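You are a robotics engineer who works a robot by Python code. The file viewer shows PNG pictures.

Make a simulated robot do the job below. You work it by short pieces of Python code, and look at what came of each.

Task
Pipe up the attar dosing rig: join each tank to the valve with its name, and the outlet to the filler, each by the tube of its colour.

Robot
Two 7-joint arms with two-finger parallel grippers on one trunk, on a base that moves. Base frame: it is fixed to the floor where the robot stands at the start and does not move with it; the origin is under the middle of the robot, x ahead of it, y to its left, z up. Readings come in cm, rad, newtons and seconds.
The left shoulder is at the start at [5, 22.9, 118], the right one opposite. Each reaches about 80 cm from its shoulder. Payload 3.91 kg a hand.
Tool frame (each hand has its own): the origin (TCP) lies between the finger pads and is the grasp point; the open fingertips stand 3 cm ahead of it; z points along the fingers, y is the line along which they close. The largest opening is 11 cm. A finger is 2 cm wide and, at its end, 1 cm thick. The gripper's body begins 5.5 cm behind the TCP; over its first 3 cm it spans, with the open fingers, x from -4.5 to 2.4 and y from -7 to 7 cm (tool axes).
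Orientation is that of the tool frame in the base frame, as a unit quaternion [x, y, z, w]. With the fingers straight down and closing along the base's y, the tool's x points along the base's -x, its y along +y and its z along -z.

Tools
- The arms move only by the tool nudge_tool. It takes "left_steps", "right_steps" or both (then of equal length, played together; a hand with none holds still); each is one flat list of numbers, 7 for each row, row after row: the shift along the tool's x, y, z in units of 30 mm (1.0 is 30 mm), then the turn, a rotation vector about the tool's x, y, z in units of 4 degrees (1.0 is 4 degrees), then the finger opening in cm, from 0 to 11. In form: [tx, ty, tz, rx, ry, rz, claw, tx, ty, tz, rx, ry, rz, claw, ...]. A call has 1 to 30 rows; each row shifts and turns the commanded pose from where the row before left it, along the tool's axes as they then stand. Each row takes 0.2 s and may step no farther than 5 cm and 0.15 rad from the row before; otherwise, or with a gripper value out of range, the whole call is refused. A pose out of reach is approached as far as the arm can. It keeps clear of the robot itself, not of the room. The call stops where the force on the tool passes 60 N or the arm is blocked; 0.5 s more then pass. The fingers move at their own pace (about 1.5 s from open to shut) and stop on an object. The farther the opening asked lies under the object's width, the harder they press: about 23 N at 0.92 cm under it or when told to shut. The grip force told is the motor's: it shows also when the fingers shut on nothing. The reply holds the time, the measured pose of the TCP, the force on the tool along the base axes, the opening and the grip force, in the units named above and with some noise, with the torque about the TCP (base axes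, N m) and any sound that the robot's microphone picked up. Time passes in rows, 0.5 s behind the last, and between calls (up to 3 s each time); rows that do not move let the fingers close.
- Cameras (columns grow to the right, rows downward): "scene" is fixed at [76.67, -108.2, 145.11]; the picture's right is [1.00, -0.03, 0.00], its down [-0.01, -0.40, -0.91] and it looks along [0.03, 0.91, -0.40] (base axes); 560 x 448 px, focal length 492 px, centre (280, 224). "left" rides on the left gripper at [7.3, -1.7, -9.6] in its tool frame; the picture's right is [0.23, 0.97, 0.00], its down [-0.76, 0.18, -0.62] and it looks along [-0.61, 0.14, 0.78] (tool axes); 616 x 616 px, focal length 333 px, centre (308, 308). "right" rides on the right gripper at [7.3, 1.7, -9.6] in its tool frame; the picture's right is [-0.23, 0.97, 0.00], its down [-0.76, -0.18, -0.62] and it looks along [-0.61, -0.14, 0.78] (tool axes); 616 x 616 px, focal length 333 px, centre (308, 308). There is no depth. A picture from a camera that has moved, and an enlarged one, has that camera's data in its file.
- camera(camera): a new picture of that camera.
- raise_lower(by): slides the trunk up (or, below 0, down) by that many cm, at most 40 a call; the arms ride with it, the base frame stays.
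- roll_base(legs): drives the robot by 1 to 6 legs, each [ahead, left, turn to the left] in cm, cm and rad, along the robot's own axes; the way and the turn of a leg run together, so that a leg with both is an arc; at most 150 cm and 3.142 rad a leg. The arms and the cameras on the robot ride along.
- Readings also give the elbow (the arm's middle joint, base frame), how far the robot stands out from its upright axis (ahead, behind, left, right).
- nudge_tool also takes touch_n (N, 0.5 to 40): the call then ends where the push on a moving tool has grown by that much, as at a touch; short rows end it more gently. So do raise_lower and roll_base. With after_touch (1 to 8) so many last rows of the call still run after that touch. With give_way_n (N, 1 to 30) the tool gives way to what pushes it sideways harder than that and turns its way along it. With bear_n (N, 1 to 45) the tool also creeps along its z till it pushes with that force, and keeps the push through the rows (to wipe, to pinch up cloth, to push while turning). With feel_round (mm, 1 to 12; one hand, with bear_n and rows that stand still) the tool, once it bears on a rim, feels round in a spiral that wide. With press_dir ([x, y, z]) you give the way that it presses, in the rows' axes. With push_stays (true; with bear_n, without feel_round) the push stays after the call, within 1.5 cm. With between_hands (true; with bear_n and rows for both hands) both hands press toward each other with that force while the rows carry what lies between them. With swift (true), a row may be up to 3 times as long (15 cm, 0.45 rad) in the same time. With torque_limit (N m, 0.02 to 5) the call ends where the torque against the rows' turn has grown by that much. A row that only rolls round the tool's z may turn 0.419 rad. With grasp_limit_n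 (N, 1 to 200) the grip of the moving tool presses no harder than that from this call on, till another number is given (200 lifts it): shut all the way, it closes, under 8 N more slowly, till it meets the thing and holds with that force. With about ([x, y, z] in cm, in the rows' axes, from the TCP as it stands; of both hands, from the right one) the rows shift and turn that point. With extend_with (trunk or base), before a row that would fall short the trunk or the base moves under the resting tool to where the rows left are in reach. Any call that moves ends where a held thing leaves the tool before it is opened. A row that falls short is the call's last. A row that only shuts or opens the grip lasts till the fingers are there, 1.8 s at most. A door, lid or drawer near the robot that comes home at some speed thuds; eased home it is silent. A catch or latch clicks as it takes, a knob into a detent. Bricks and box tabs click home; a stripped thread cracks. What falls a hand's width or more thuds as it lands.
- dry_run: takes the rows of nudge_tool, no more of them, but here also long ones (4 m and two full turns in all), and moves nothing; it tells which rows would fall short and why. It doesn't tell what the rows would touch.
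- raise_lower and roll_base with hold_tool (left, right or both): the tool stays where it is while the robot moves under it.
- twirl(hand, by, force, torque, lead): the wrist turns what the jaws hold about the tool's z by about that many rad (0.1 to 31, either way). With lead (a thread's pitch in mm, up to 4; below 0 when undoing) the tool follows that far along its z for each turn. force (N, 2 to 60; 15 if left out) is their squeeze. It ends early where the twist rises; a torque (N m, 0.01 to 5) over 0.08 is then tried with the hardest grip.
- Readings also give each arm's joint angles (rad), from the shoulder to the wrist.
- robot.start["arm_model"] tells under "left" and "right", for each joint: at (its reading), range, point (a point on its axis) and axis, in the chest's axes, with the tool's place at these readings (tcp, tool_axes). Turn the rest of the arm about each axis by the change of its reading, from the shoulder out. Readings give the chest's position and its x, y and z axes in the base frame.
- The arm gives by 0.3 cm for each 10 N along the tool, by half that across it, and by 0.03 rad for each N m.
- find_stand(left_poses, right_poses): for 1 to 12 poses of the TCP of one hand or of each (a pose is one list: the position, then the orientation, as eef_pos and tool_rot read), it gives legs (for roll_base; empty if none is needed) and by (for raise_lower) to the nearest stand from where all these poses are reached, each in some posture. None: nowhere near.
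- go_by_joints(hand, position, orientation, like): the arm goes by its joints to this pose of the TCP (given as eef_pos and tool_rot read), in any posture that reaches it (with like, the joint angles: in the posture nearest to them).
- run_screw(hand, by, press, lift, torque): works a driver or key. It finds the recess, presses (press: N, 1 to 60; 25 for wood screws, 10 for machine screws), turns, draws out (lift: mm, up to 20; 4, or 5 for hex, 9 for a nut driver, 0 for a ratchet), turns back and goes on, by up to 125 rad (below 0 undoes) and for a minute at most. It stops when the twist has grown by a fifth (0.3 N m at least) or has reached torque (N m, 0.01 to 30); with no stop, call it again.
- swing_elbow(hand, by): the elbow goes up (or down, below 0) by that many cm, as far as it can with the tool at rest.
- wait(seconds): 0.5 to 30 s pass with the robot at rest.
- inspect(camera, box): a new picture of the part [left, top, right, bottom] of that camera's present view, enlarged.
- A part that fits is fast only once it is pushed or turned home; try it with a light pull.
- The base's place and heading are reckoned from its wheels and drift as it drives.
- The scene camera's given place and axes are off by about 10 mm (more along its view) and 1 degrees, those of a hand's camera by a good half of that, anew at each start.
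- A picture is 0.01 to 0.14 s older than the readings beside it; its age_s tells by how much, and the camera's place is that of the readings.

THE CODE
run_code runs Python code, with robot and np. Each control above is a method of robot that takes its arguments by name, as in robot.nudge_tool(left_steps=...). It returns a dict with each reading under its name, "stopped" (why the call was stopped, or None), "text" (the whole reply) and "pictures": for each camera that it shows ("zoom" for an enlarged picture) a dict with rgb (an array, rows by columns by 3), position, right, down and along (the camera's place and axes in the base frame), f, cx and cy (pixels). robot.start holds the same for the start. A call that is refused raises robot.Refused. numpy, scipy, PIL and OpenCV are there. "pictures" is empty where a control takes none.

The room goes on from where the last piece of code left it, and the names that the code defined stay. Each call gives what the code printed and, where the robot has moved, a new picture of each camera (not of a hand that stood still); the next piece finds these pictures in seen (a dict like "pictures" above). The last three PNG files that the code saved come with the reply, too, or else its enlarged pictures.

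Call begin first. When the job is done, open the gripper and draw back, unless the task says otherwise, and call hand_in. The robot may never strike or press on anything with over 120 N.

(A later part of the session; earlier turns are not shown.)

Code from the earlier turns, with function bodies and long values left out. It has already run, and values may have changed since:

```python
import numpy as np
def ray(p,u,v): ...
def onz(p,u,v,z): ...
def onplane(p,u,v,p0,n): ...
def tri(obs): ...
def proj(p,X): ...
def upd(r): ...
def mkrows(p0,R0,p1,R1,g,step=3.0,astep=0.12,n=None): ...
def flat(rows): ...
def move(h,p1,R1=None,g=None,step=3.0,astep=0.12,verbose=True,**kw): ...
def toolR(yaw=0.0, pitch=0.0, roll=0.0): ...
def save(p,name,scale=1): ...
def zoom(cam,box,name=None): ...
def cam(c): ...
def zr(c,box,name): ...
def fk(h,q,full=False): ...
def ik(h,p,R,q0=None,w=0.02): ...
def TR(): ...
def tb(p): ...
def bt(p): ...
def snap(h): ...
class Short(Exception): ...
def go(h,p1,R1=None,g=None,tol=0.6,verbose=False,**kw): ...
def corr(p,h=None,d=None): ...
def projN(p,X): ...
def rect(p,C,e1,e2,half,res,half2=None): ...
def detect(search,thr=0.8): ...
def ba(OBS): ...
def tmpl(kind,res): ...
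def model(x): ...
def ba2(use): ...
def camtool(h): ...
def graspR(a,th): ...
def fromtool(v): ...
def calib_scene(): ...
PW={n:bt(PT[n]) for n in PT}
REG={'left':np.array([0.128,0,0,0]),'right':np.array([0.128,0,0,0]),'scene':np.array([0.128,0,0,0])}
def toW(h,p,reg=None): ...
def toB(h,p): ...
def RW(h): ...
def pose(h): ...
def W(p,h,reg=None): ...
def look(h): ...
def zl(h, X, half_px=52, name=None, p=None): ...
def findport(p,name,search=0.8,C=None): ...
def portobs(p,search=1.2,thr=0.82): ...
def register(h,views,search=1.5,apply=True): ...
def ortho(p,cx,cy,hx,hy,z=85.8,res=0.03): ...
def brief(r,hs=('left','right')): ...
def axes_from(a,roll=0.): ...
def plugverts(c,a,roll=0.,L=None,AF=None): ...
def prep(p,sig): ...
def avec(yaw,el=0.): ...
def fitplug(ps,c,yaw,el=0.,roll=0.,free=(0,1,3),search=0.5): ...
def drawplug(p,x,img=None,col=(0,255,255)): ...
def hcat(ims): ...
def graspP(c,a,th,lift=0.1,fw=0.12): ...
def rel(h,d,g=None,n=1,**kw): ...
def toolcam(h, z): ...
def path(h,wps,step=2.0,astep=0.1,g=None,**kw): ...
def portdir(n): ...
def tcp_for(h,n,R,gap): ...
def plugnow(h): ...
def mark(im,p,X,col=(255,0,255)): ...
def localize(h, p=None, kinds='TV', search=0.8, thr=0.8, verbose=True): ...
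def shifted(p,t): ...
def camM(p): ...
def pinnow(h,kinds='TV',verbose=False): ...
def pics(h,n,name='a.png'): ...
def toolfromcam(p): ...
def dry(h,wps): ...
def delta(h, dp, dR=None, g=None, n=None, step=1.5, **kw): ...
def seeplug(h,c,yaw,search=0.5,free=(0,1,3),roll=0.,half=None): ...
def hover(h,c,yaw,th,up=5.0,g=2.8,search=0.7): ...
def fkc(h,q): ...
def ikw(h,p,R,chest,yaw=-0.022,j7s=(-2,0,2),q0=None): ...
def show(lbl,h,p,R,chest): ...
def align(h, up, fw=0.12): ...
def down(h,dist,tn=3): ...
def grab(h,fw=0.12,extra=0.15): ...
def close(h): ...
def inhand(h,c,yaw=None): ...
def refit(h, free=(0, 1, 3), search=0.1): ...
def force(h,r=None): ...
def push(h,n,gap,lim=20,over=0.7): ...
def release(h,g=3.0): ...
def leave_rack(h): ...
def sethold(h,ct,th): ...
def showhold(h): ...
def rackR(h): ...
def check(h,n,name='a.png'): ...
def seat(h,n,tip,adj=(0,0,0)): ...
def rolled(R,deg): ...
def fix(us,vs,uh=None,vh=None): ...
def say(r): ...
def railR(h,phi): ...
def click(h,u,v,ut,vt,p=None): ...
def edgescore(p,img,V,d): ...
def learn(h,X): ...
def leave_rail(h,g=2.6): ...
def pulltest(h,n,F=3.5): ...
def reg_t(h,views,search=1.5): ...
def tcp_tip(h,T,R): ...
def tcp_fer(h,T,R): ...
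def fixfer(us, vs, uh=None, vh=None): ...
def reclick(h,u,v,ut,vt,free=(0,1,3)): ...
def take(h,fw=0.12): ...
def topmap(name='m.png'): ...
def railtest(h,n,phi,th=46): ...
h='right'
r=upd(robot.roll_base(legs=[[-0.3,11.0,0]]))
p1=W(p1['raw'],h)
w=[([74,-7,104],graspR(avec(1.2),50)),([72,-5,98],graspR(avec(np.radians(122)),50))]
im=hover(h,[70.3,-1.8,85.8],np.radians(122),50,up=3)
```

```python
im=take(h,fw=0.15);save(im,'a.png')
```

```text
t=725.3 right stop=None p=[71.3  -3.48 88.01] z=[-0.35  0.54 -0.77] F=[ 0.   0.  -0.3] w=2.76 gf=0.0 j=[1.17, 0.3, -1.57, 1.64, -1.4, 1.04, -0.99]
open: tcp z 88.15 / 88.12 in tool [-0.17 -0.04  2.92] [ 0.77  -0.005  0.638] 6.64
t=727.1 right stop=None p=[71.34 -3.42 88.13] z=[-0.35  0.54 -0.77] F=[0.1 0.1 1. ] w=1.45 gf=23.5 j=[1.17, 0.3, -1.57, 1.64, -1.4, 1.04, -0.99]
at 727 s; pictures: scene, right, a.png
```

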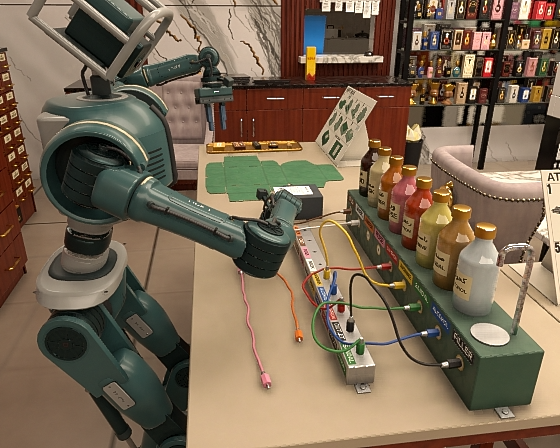

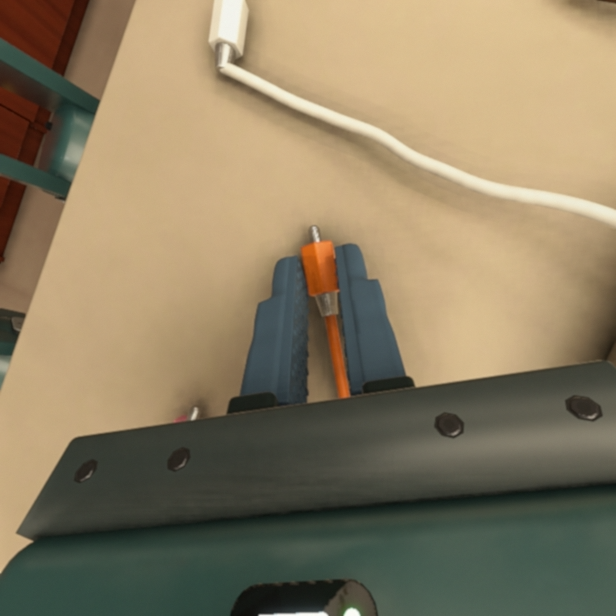

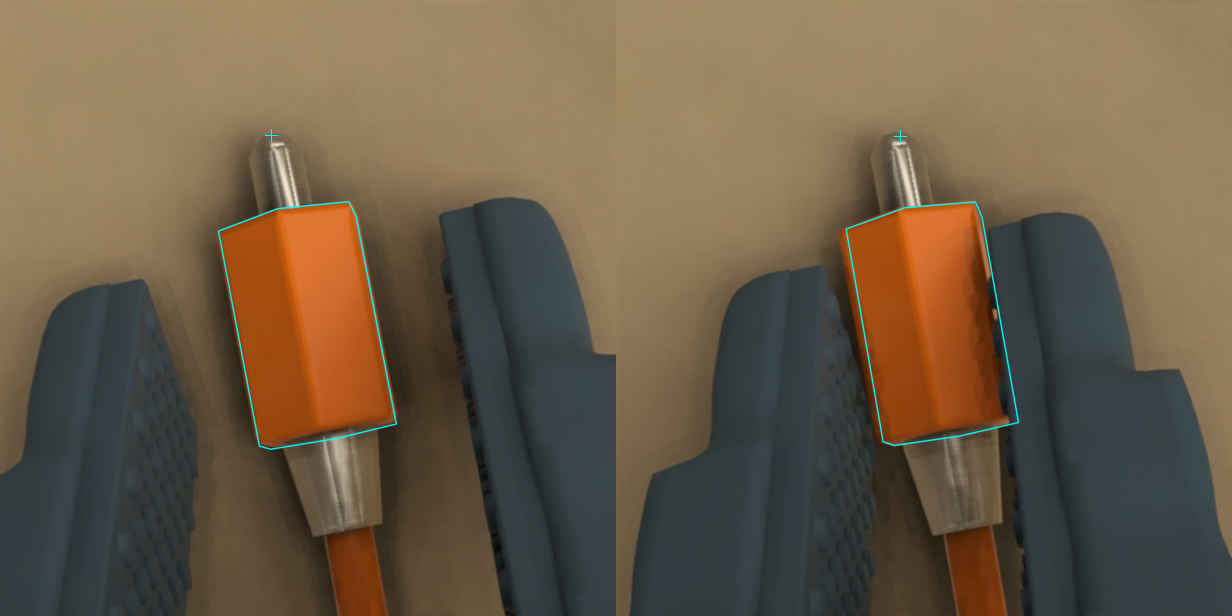

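```python
w=[([71.5,-4.5,92],None),([72.5,-8,102],graspR(avec(1.9),50)),([74,-12,116],graspR(avec(1.6),50)),([74,-11,129],graspR(avec(1.3),50))]
w1=[([71,0,129],graspR(avec(0.6),50))]
n='T_AMBER';Ri=rackR(h)
w2=[([71,0,124.5],None),([73.5,-3,121],None),([79,-6,117],graspR(avec(0.4),50)),([87,-7.4,109],graspR(avec(0.2),50)),([91,-7.4,100],Ri),(tcp_for(h,n,Ri,3),Ri),(tcp_for(h,n,Ri,1.0),Ri)]
dry(h,w+w1+w2)
path(h,w,step=1.6);robot.wait(seconds=1)
path(h,w1,step=1.0,astep=0.06);robot.wait(seconds=2)
za=topmap()
```

```text
every row is in reach
t=733.4 right stop=None p=[ 73.96 -11.24 129.11] z=[ 0.17  0.62 -0.77] F=[ 0.4  0.1 -0.5] w=1.45 gf=22.7 j=[1.98, 0.54, -1.18, 1.83, -1.14, 1.33, 0.15]
t=737.3 right stop=None p=[ 71.14   0.02 128.84] z=[ 0.53  0.37 -0.76] F=[1.3 0.4 0.3] w=1.45 gf=23.4 j=[2.35, 0.12, -1.42, 1.75, -1.4, 1.32, 1.15]
at 739 s; pictures: scene, right, m.png
```

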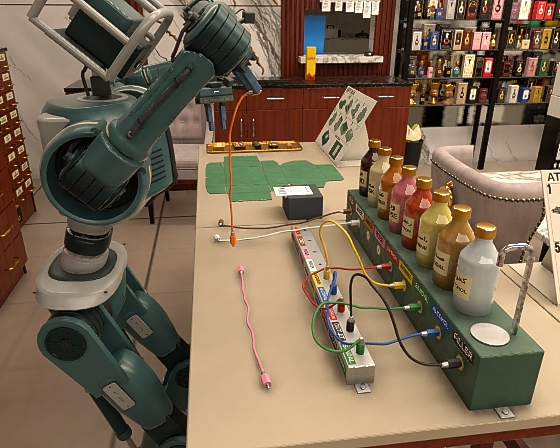

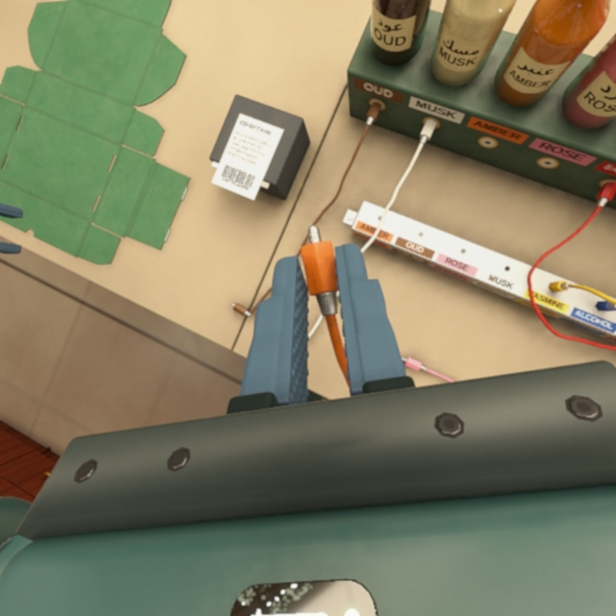

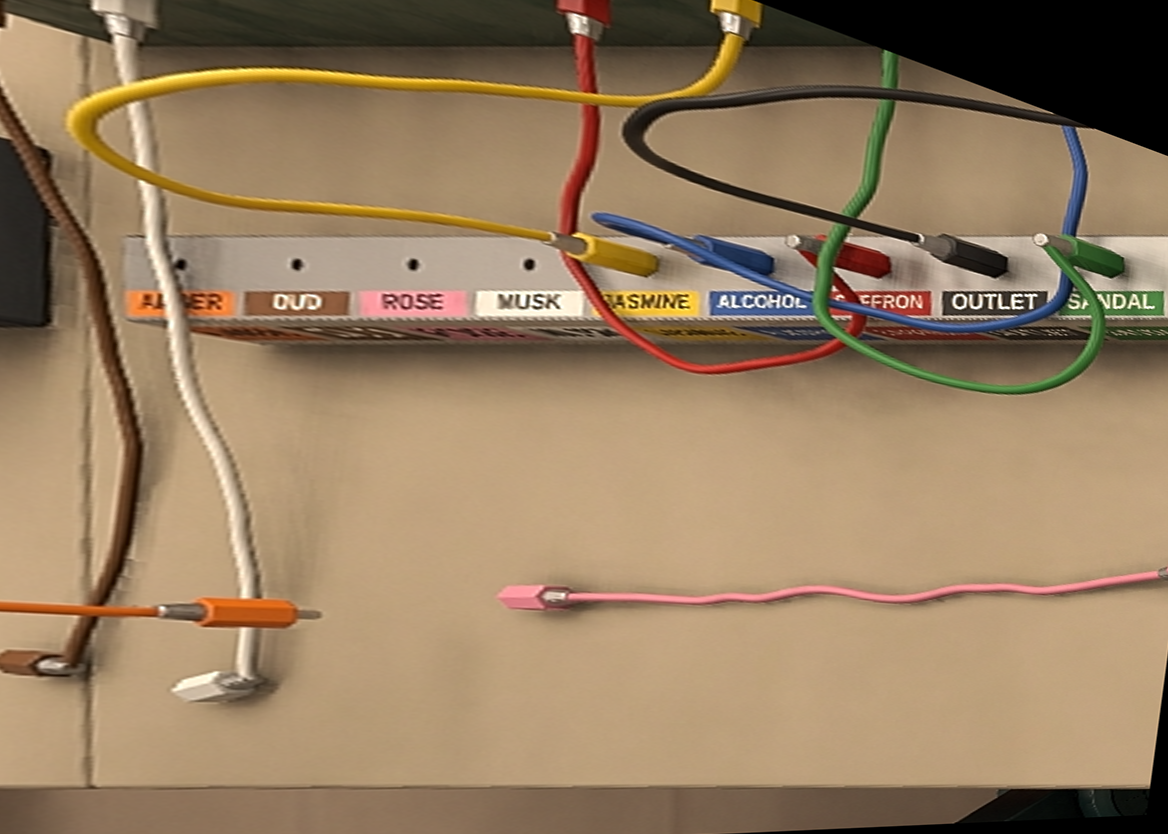

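```python
path(h,[([69.8,1,128.5],None)],step=0.6);robot.wait(seconds=1.5)
w2=[([69.8,1,124.5],None),([72.5,-3,121],None),([79,-6,117],graspR(avec(0.4),50)),([87,-7.4,109],graspR(avec(0.2),50)),([91,-7.4,100],Ri),(tcp_for(h,n,Ri,3),Ri),(tcp_for(h,n,Ri,1.0),Ri)]
path(h,w2[:2],step=1.0);path(h,w2[2:],step=1.6); tip=check(h,n)
```

```text
t=741.9 right stop=None p=[ 69.77   1.15 128.56] z=[ 0.53  0.37 -0.76] F=[0.6 0.2 0.1] w=1.45 gf=22.9 j=[2.37, 0.09, -1.41, 1.75, -1.39, 1.32, 1.19]
t=746.1 right stop=None p=[ 72.34  -3.16 121.  ] z=[ 0.53  0.37 -0.76] F=[-0.5  0.9 -0.7] w=1.45 gf=22.8 j=[2.25, 0.23, -1.55, 2.0, -1.56, 1.19, 1.28]
t=752.3 right stop=None p=[95.83 -7.34 93.64] z=[ 0.65  0.   -0.76] F=[-1.2 -0.1  0.4] w=1.45 gf=22.8 j=[1.69, -0.03, -2.08, 1.31, -2.1, 1.0, 1.62]
loc ['T_AMBER', 'T_ROSE'] [0.12 0.04 0.16] 0.12
tip-port [-0.69  0.01  0.24] [ 1.    -0.003  0.003]
at 753 s; pictures: scene, right, a.png
```

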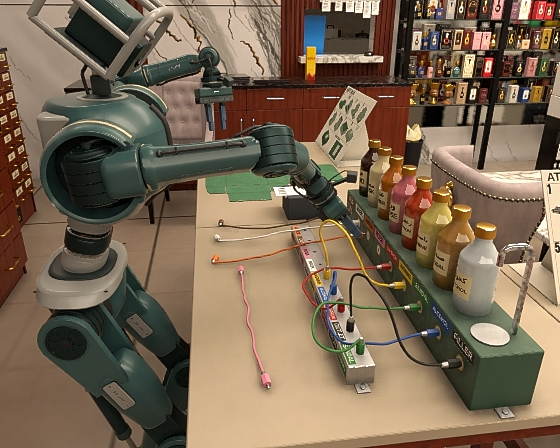

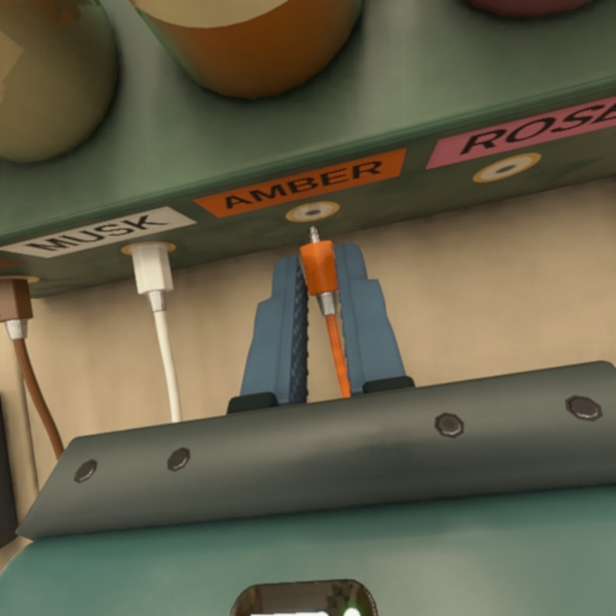

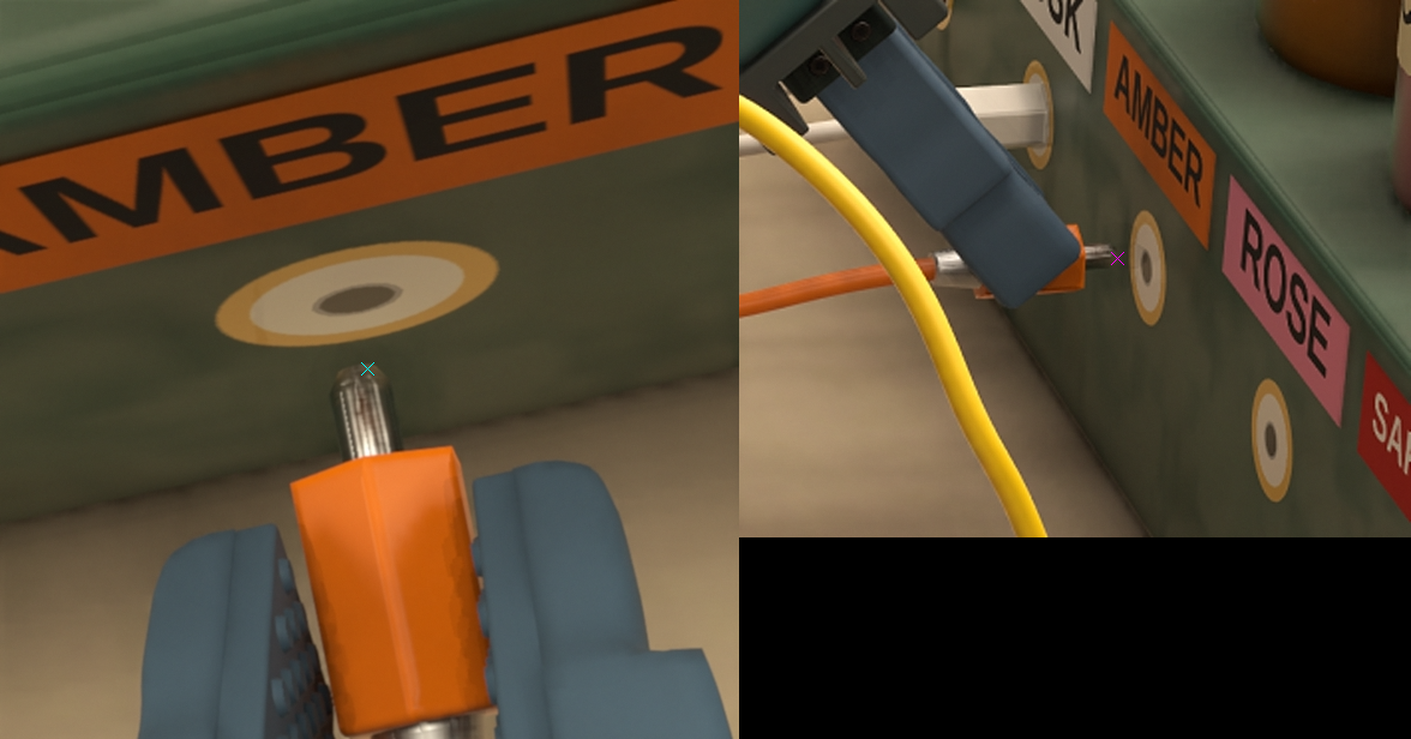

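```python
tip=fix(1118,257,358,370)
if seat(h,n,tip): leave_rack(h)
za=topmap()
```

```text
fixed [ 0.02  0.08 -0.  ] [0.01 0.01]
travel 1.36 (seat at 1.37) F=[-13.   -2.9   1.5]
  >> heard: snap
pull 3.3 N, moved 0.04
T_AMBER seated
t=764.3 right stop=None p=[ 89.4   -7.55 105.52] z=[ 0.65  0.   -0.76] F=[-0.3  0.1 -0.1] w=2.96 gf=0.0 j=[1.96, 0.07, -1.94, 1.64, -1.93, 1.21, 1.67]
at 764 s; pictures: scene, right, a.png, m.png
```

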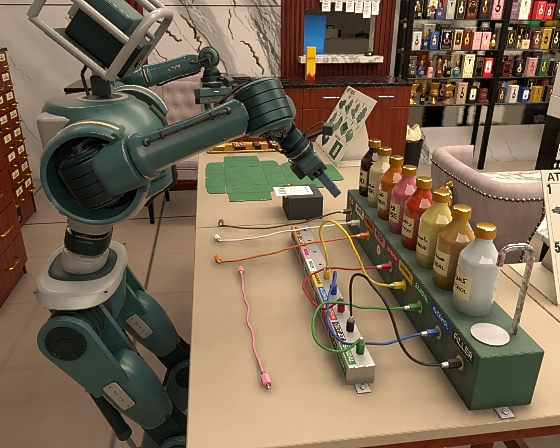

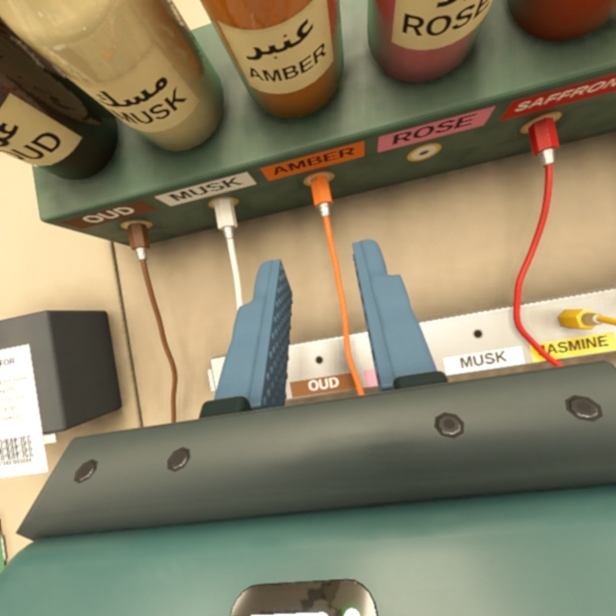

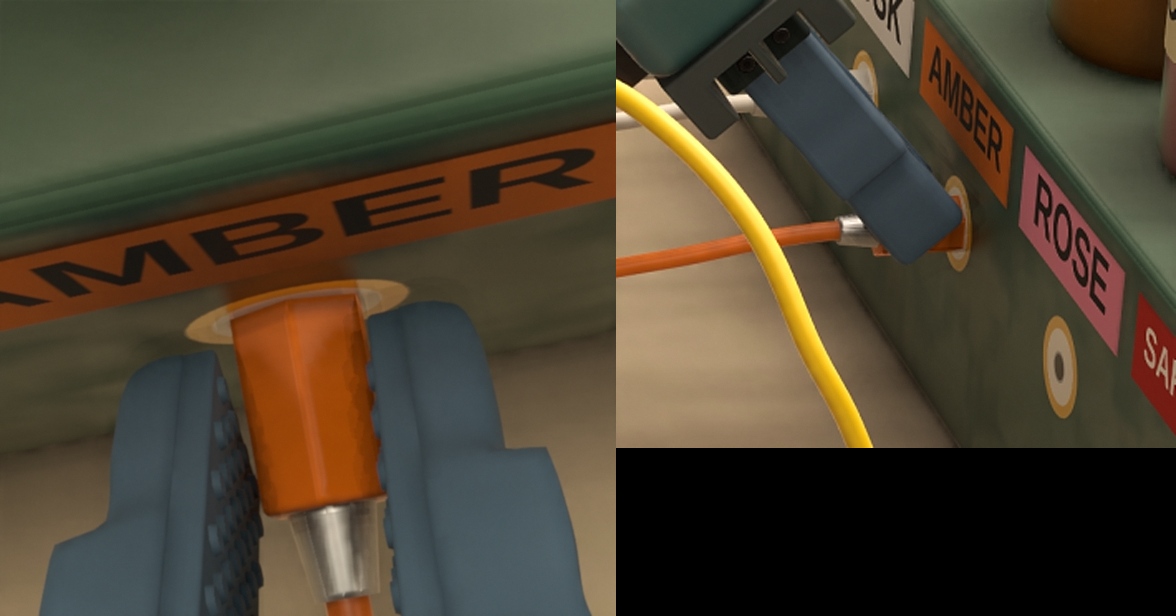

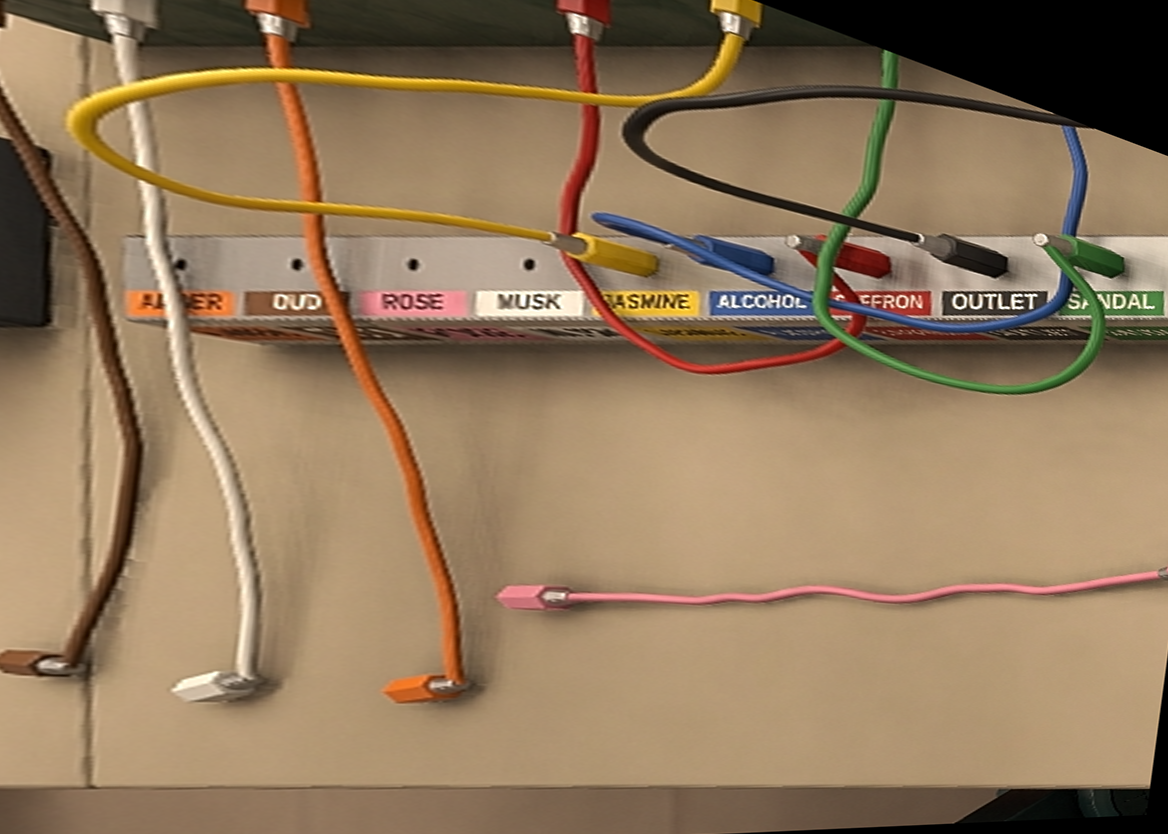

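```python
ch=[37.0,-11.2,118]
a=avec(np.radians(90));c=[67.1,-11.8,85.8]
show('pink','right',graspP(c,a,50),graspR(a,50),ch);show('pink','right',graspP(c,a,50)+[0,0,4],graspR(a,50),ch)
for rr in (0,10,15):
    R=rolled(Ri,rr);show('rose %d'%rr,'right',tcp_for(h,'T_ROSE',R,0),R,ch);print(R.as_matrix()[:,2].round(2))
w=[([78,-8,108],graspR(avec(0.6),50)),([70,-11,100],graspR(avec(1.3),50)),([67.5,-13,95],graspR(a,50))]
dry(h,w+[(graspP(c,a,50),None)])
```

```text
pink right [37.0, -11.2, 118] margin 0.31 q=[ 0.87  0.77 -1.4   2.21 -2.    0.91 -0.26] elbow=[ 59. -55. 103.]
pink right [37.0, -11.2, 118] margin 0.24 q=[ 0.98  0.78 -1.39  2.27 -1.92  0.95 -0.19] elbow=[ 61. -55. 105.]
rose 0 right [37.0, -11.2, 118] margin 0.58 q=[ 1.57  0.28 -1.88  1.48 -2.28  1.08  1.47] elbow=[ 72. -42. 117.]
[ 0.64  0.   -0.77]
rose 10 right [37.0, -11.2, 118] margin 0.58 q=[ 1.59  0.18 -1.92  1.41 -2.26  1.2   1.4 ] elbow=[ 72. -39. 118.]
[ 0.64 -0.13 -0.76]
rose 15 right [37.0, -11.2, 118] margin 0.53 q=[ 1.59  0.13 -1.94  1.37 -2.26  1.26  1.37] elbow=[ 72. -37. 118.]
[ 0.64 -0.19 -0.74]
every row is in reach
at 764 s; pictures: scene
```

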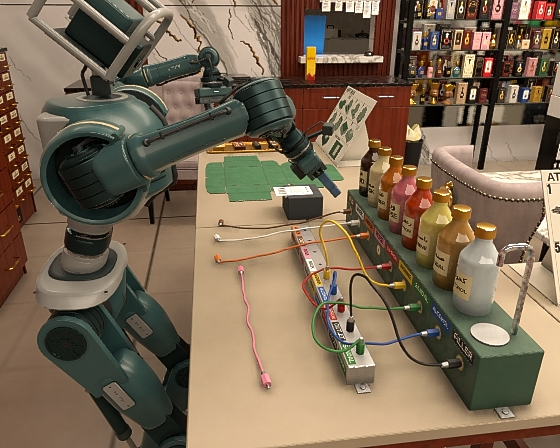

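```python
path(h,w,step=2.2,astep=0.1,g=2.8)
im=hover(h,c,np.radians(90),50,up=3);save(im,'a.png')
```

```text
t=768.2 right stop=None p=[ 67.5  -13.18  95.19] z=[-0.    0.64 -0.76] F=[-0.3  0.1 -0.2] w=2.76 gf=0.0 j=[1.9, 0.59, -2.26, 2.29, -1.78, 0.32, 0.12]
t=769.2 right stop=None p=[ 66.98 -13.55  90.81] z=[-0.    0.64 -0.77] F=[ 1.5 -0.2  0.3] w=2.76 gf=0.0 j=[1.72, 0.62, -2.21, 2.26, -1.96, 0.38, 0.17]
plug [ 67.244 -12.135  85.79    1.579] 5.75
at 769 s; pictures: scene, right, a.png
```

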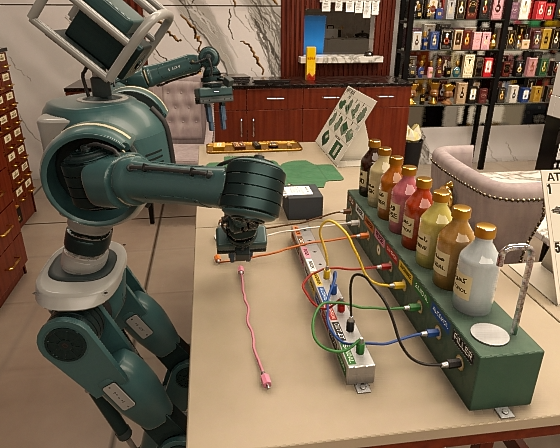

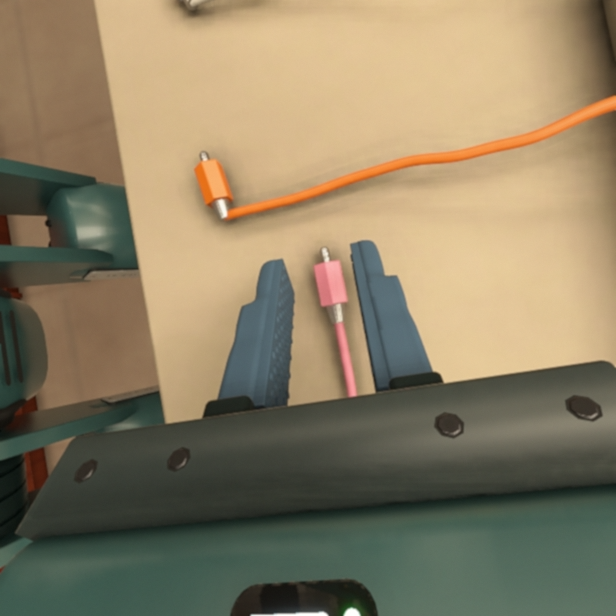

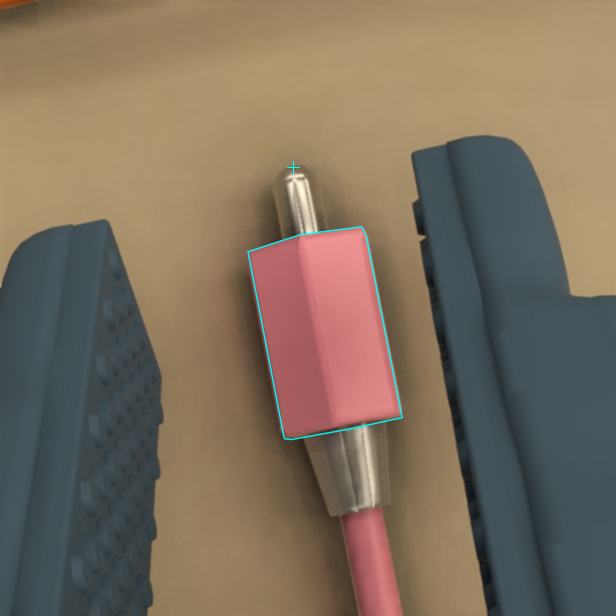

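```python
im=take(h,fw=0.15);save(im,'a.png')
w=[([67.6,-14.2,92],None),([70,-16,102],None),([74,-18,116],graspR(avec(1.4),50)),([76,-17,129],graspR(avec(1.2),50))]
w1=[([71,-10.5,129],graspR(avec(0.6),50))]
n='T_ROSE';Ri=rolled(rackR(h),15)
w2=[([71,-10.5,124.5],None),([73.5,-13,121],None),([80,-13,117],graspR(avec(0.3),50)),([88,-13.5,109],Ri),([91.5,-14.5,100],Ri),(tcp_for(h,n,Ri,3),Ri),(tcp_for(h,n,Ri,1.2),Ri)]
dry(h,w+w1+w2)
```

```text
t=771.4 right stop=None p=[ 67.25 -14.    87.96] z=[-0.01  0.64 -0.76] F=[ 0.5  0.  -0.4] w=2.76 gf=0.0 j=[1.63, 0.63, -2.23, 2.2, -2.03, 0.35, 0.13]
open: tcp z 88.01 / 87.96 in tool [-0.17 -0.06  2.76] [0.765 0.005 0.644] 5.83
t=773.3 right stop=None p=[ 67.34 -13.89  87.96] z=[-0.01  0.64 -0.76] F=[0.4 0.1 0.7] w=1.46 gf=23.2 j=[1.63, 0.63, -2.22, 2.21, -2.03, 0.36, 0.13]
every row is in reach
at 773 s; pictures: scene, right, a.png
```

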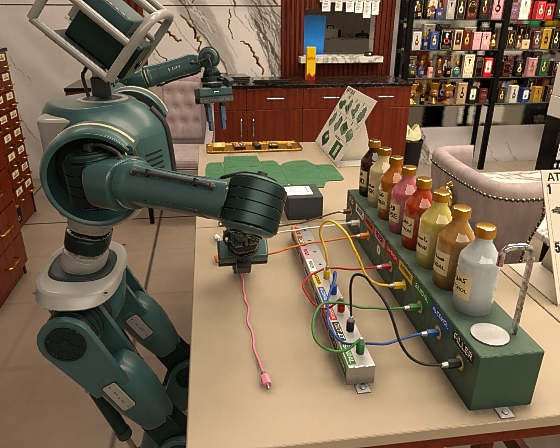

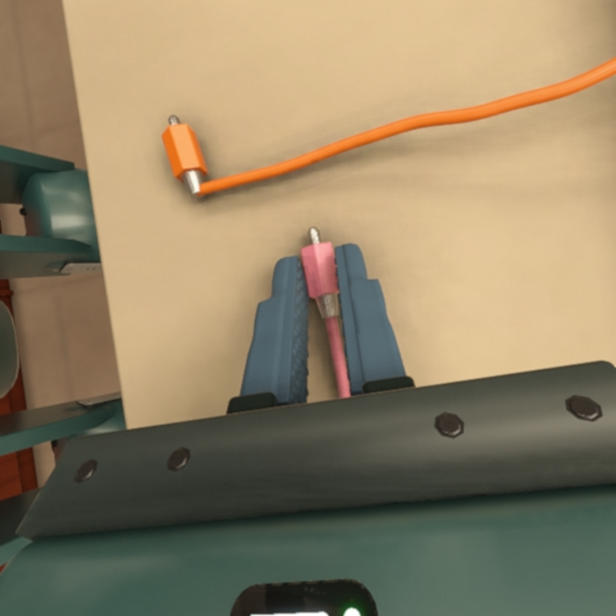

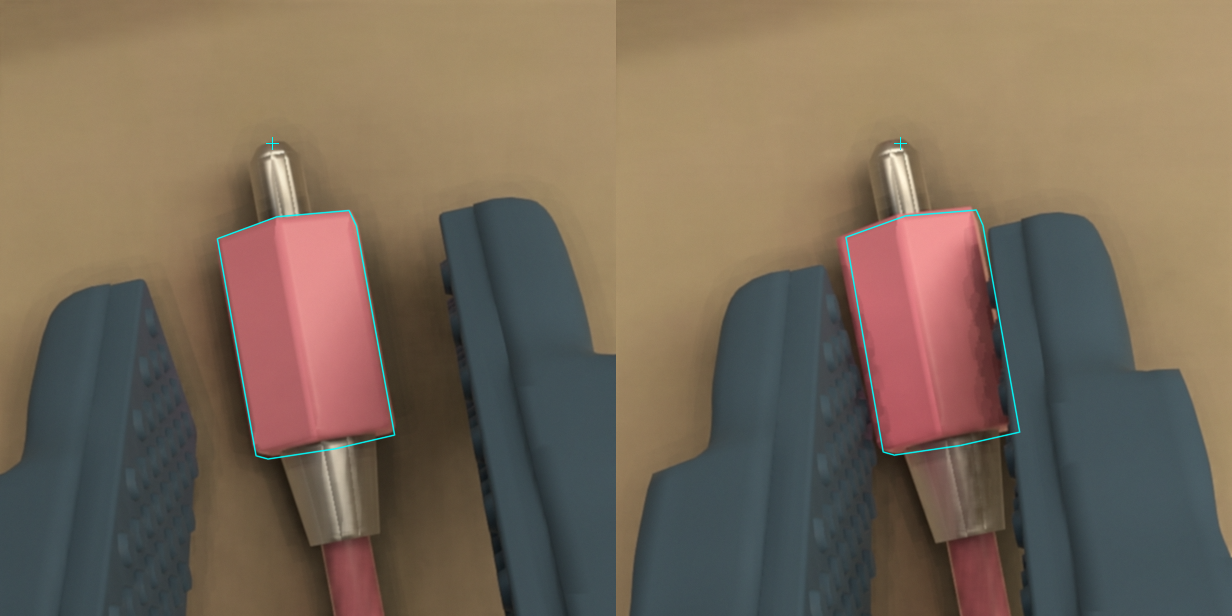

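```python
path(h,w,step=1.6);robot.wait(seconds=1)
path(h,[([73,-8.5,129],graspR(avec(0.6),50))],step=1.0,astep=0.06);robot.wait(seconds=2)
za=topmap()
```

```text
t=779.6 right stop=None p=[ 75.91 -17.05 128.99] z=[ 0.23  0.6  -0.77] F=[ 0.2 -0.2 -0.4] w=1.46 gf=23.3 j=[2.42, 0.73, -1.74, 1.85, -0.8, 1.09, -0.09]
t=783.3 right stop=None p=[ 73.    -8.45 128.94] z=[ 0.53  0.36 -0.76] F=[ 0.7 -0.3 -0.2] w=1.46 gf=22.9 j=[2.73, 0.37, -1.86, 1.92, -1.03, 0.96, 0.89]
at 785 s; pictures: scene, right, m.png
```

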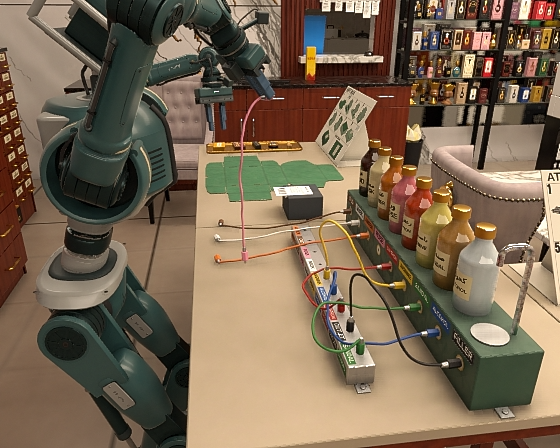

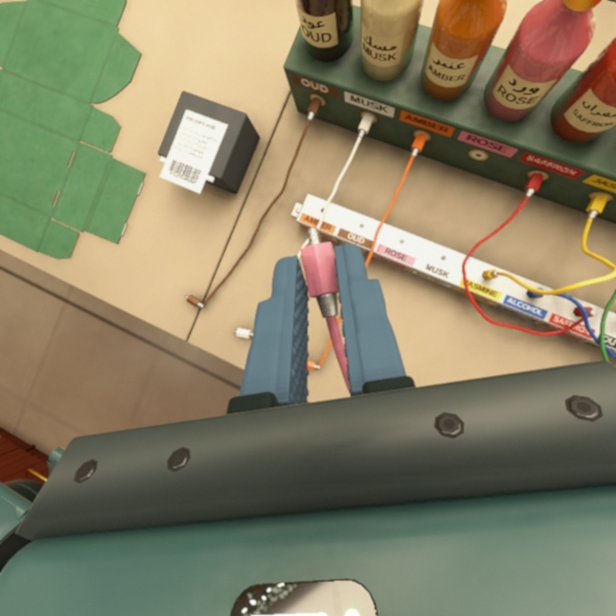

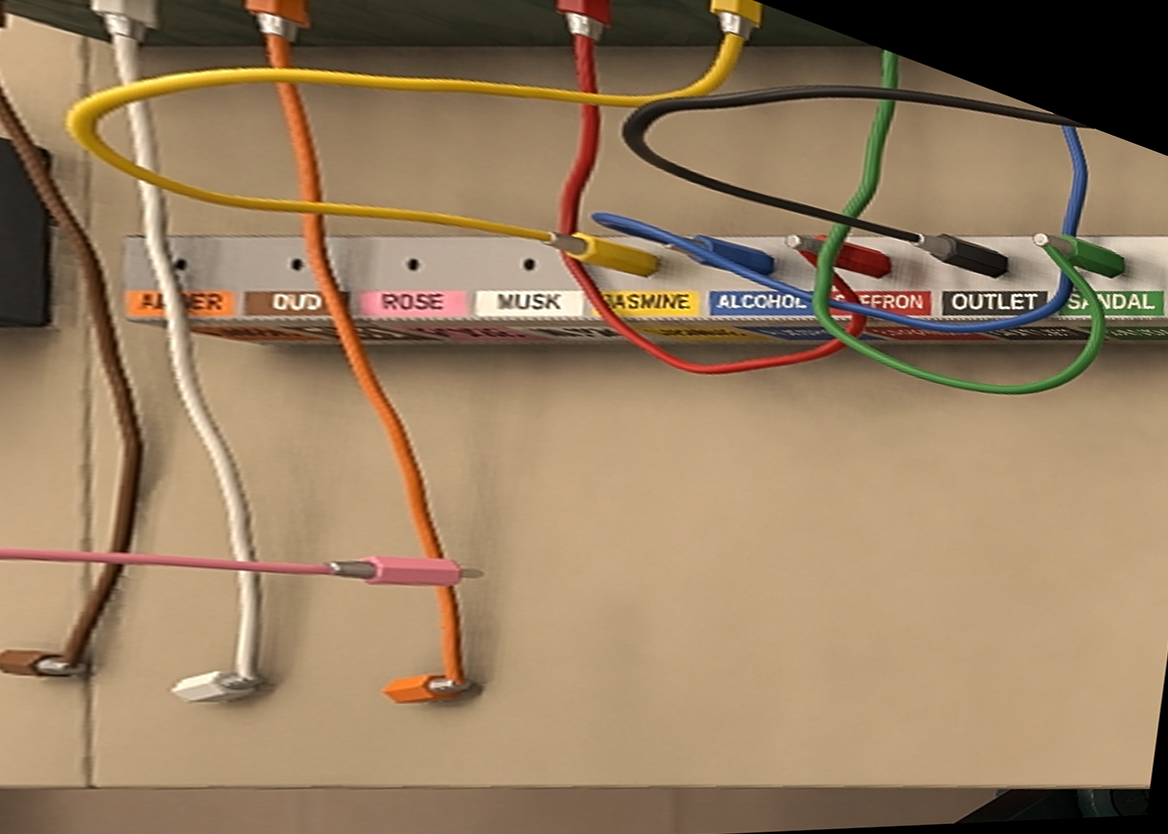

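```python
path(h,[([72,-8,128.5],None)],step=0.6);robot.wait(seconds=1.0)
w2=[([72,-8,124.5],None),([74.5,-11.5,121],None),([80,-12,117],graspR(avec(0.35),50)),([88,-12,109],Ri),([91.5,-13.5,100],Ri),(tcp_for(h,n,Ri,3),Ri),(tcp_for(h,n,Ri,1.3),Ri)]
path(h,w2[:2],step=1.0);path(h,w2[2:],step=1.6); tip=check(h,n)
```

```text
t=788.8 right stop=None p=[ 71.94  -7.98 128.59] z=[ 0.53  0.36 -0.76] F=[ 0.2 -0.5  0.4] w=1.46 gf=23.7 j=[2.69, 0.37, -1.8, 1.95, -1.08, 1.0, 0.96]
t=792.4 right stop=None p=[ 74.52 -11.48 121.04] z=[ 0.53  0.36 -0.76] F=[-0.2 -0.4 -0.7] w=1.46 gf=23.2 j=[2.62, 0.45, -1.96, 2.13, -1.31, 0.83, 1.05]
t=798.3 right stop=None p=[ 95.75 -15.46  93.28] z=[ 0.64 -0.2  -0.74] F=[ 0.1 -0.3 -0.1] w=1.46 gf=23.6 j=[1.76, 0.05, -2.19, 1.42, -2.08, 1.12, 1.51]
loc ['T_ROSE'] [ 0.1  -0.01  0.04] 0.02
tip-port [-1.01 -0.15  0.05] [ 1.    -0.004 -0.002]
at 799 s; pictures: scene, right, a.png
```

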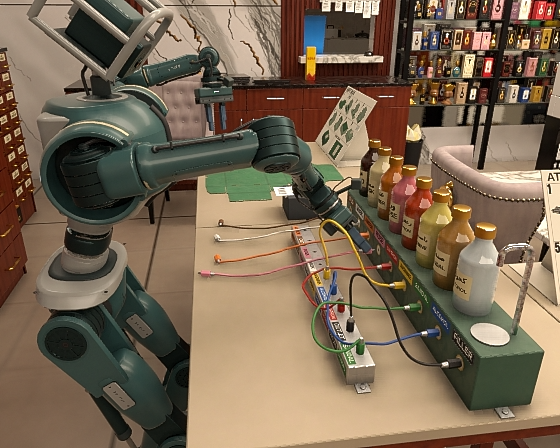

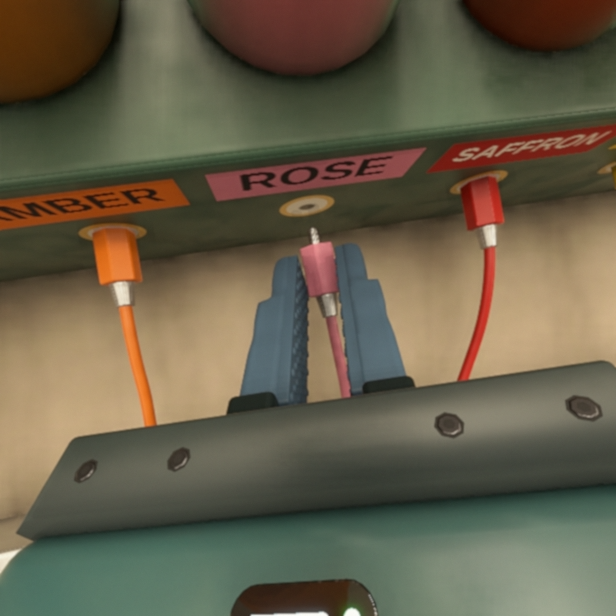

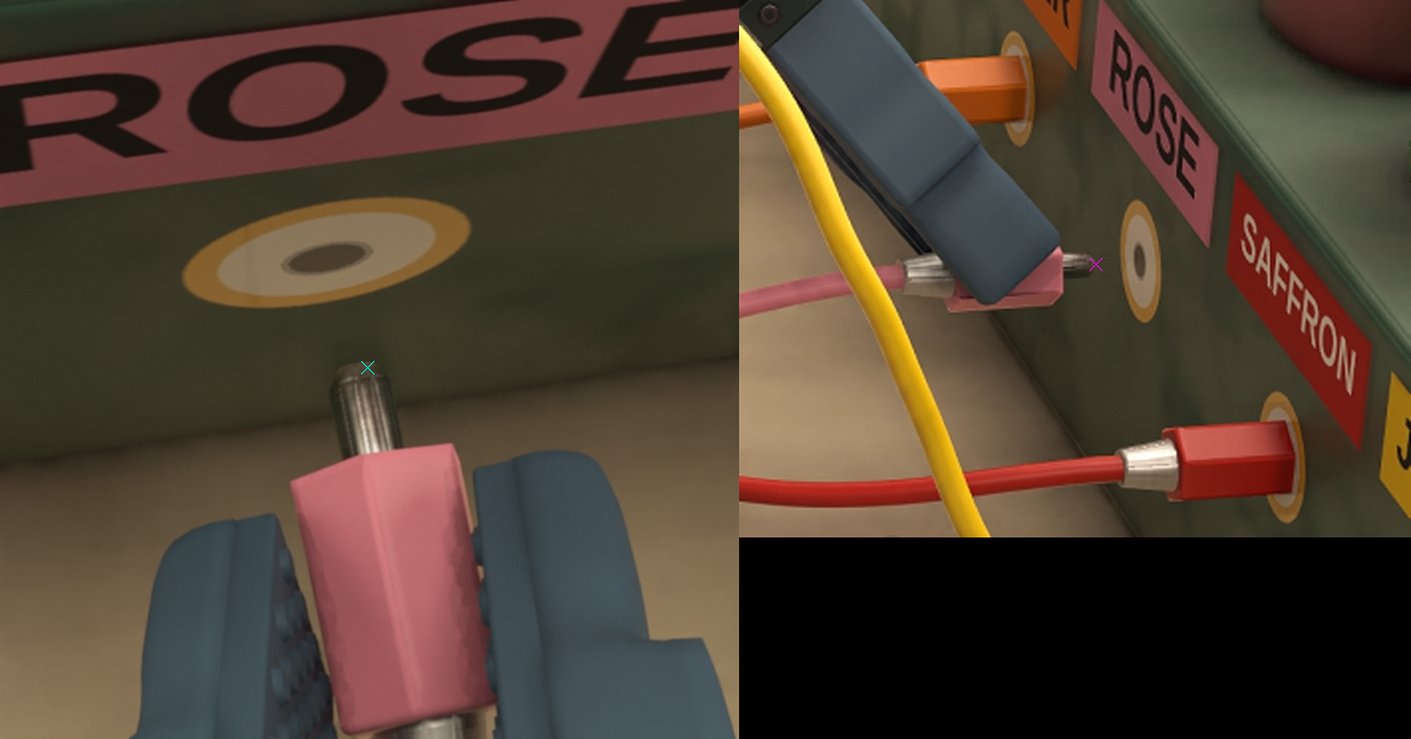

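```python
tip=fix(1096,264,358,369)
if seat(h,n,tip):
    release(h);p,R=pose(h)
    path(h,[(p+[-1.5,0.8,3],None),(p+[-8,4,12],None)],step=1.5)
za=topmap()
```

```text
fixed [ 0.02  0.08 -0.03] [0.01 0.01]
travel 1.51 (seat at 1.37) F=[-15.2  -3.5   1.2]
  >> heard: snap
pull 6.4 N, moved 0.07
T_ROSE seated
t=811.0 right stop=None p=[ 89.64 -11.3  105.19] z=[ 0.64 -0.2  -0.74] F=[0.4 0.2 0.6] w=2.95 gf=0.1 j=[2.0, 0.05, -2.0, 1.63, -1.88, 1.34, 1.51]
at 811 s; pictures: scene, right, a.png, m.png
```

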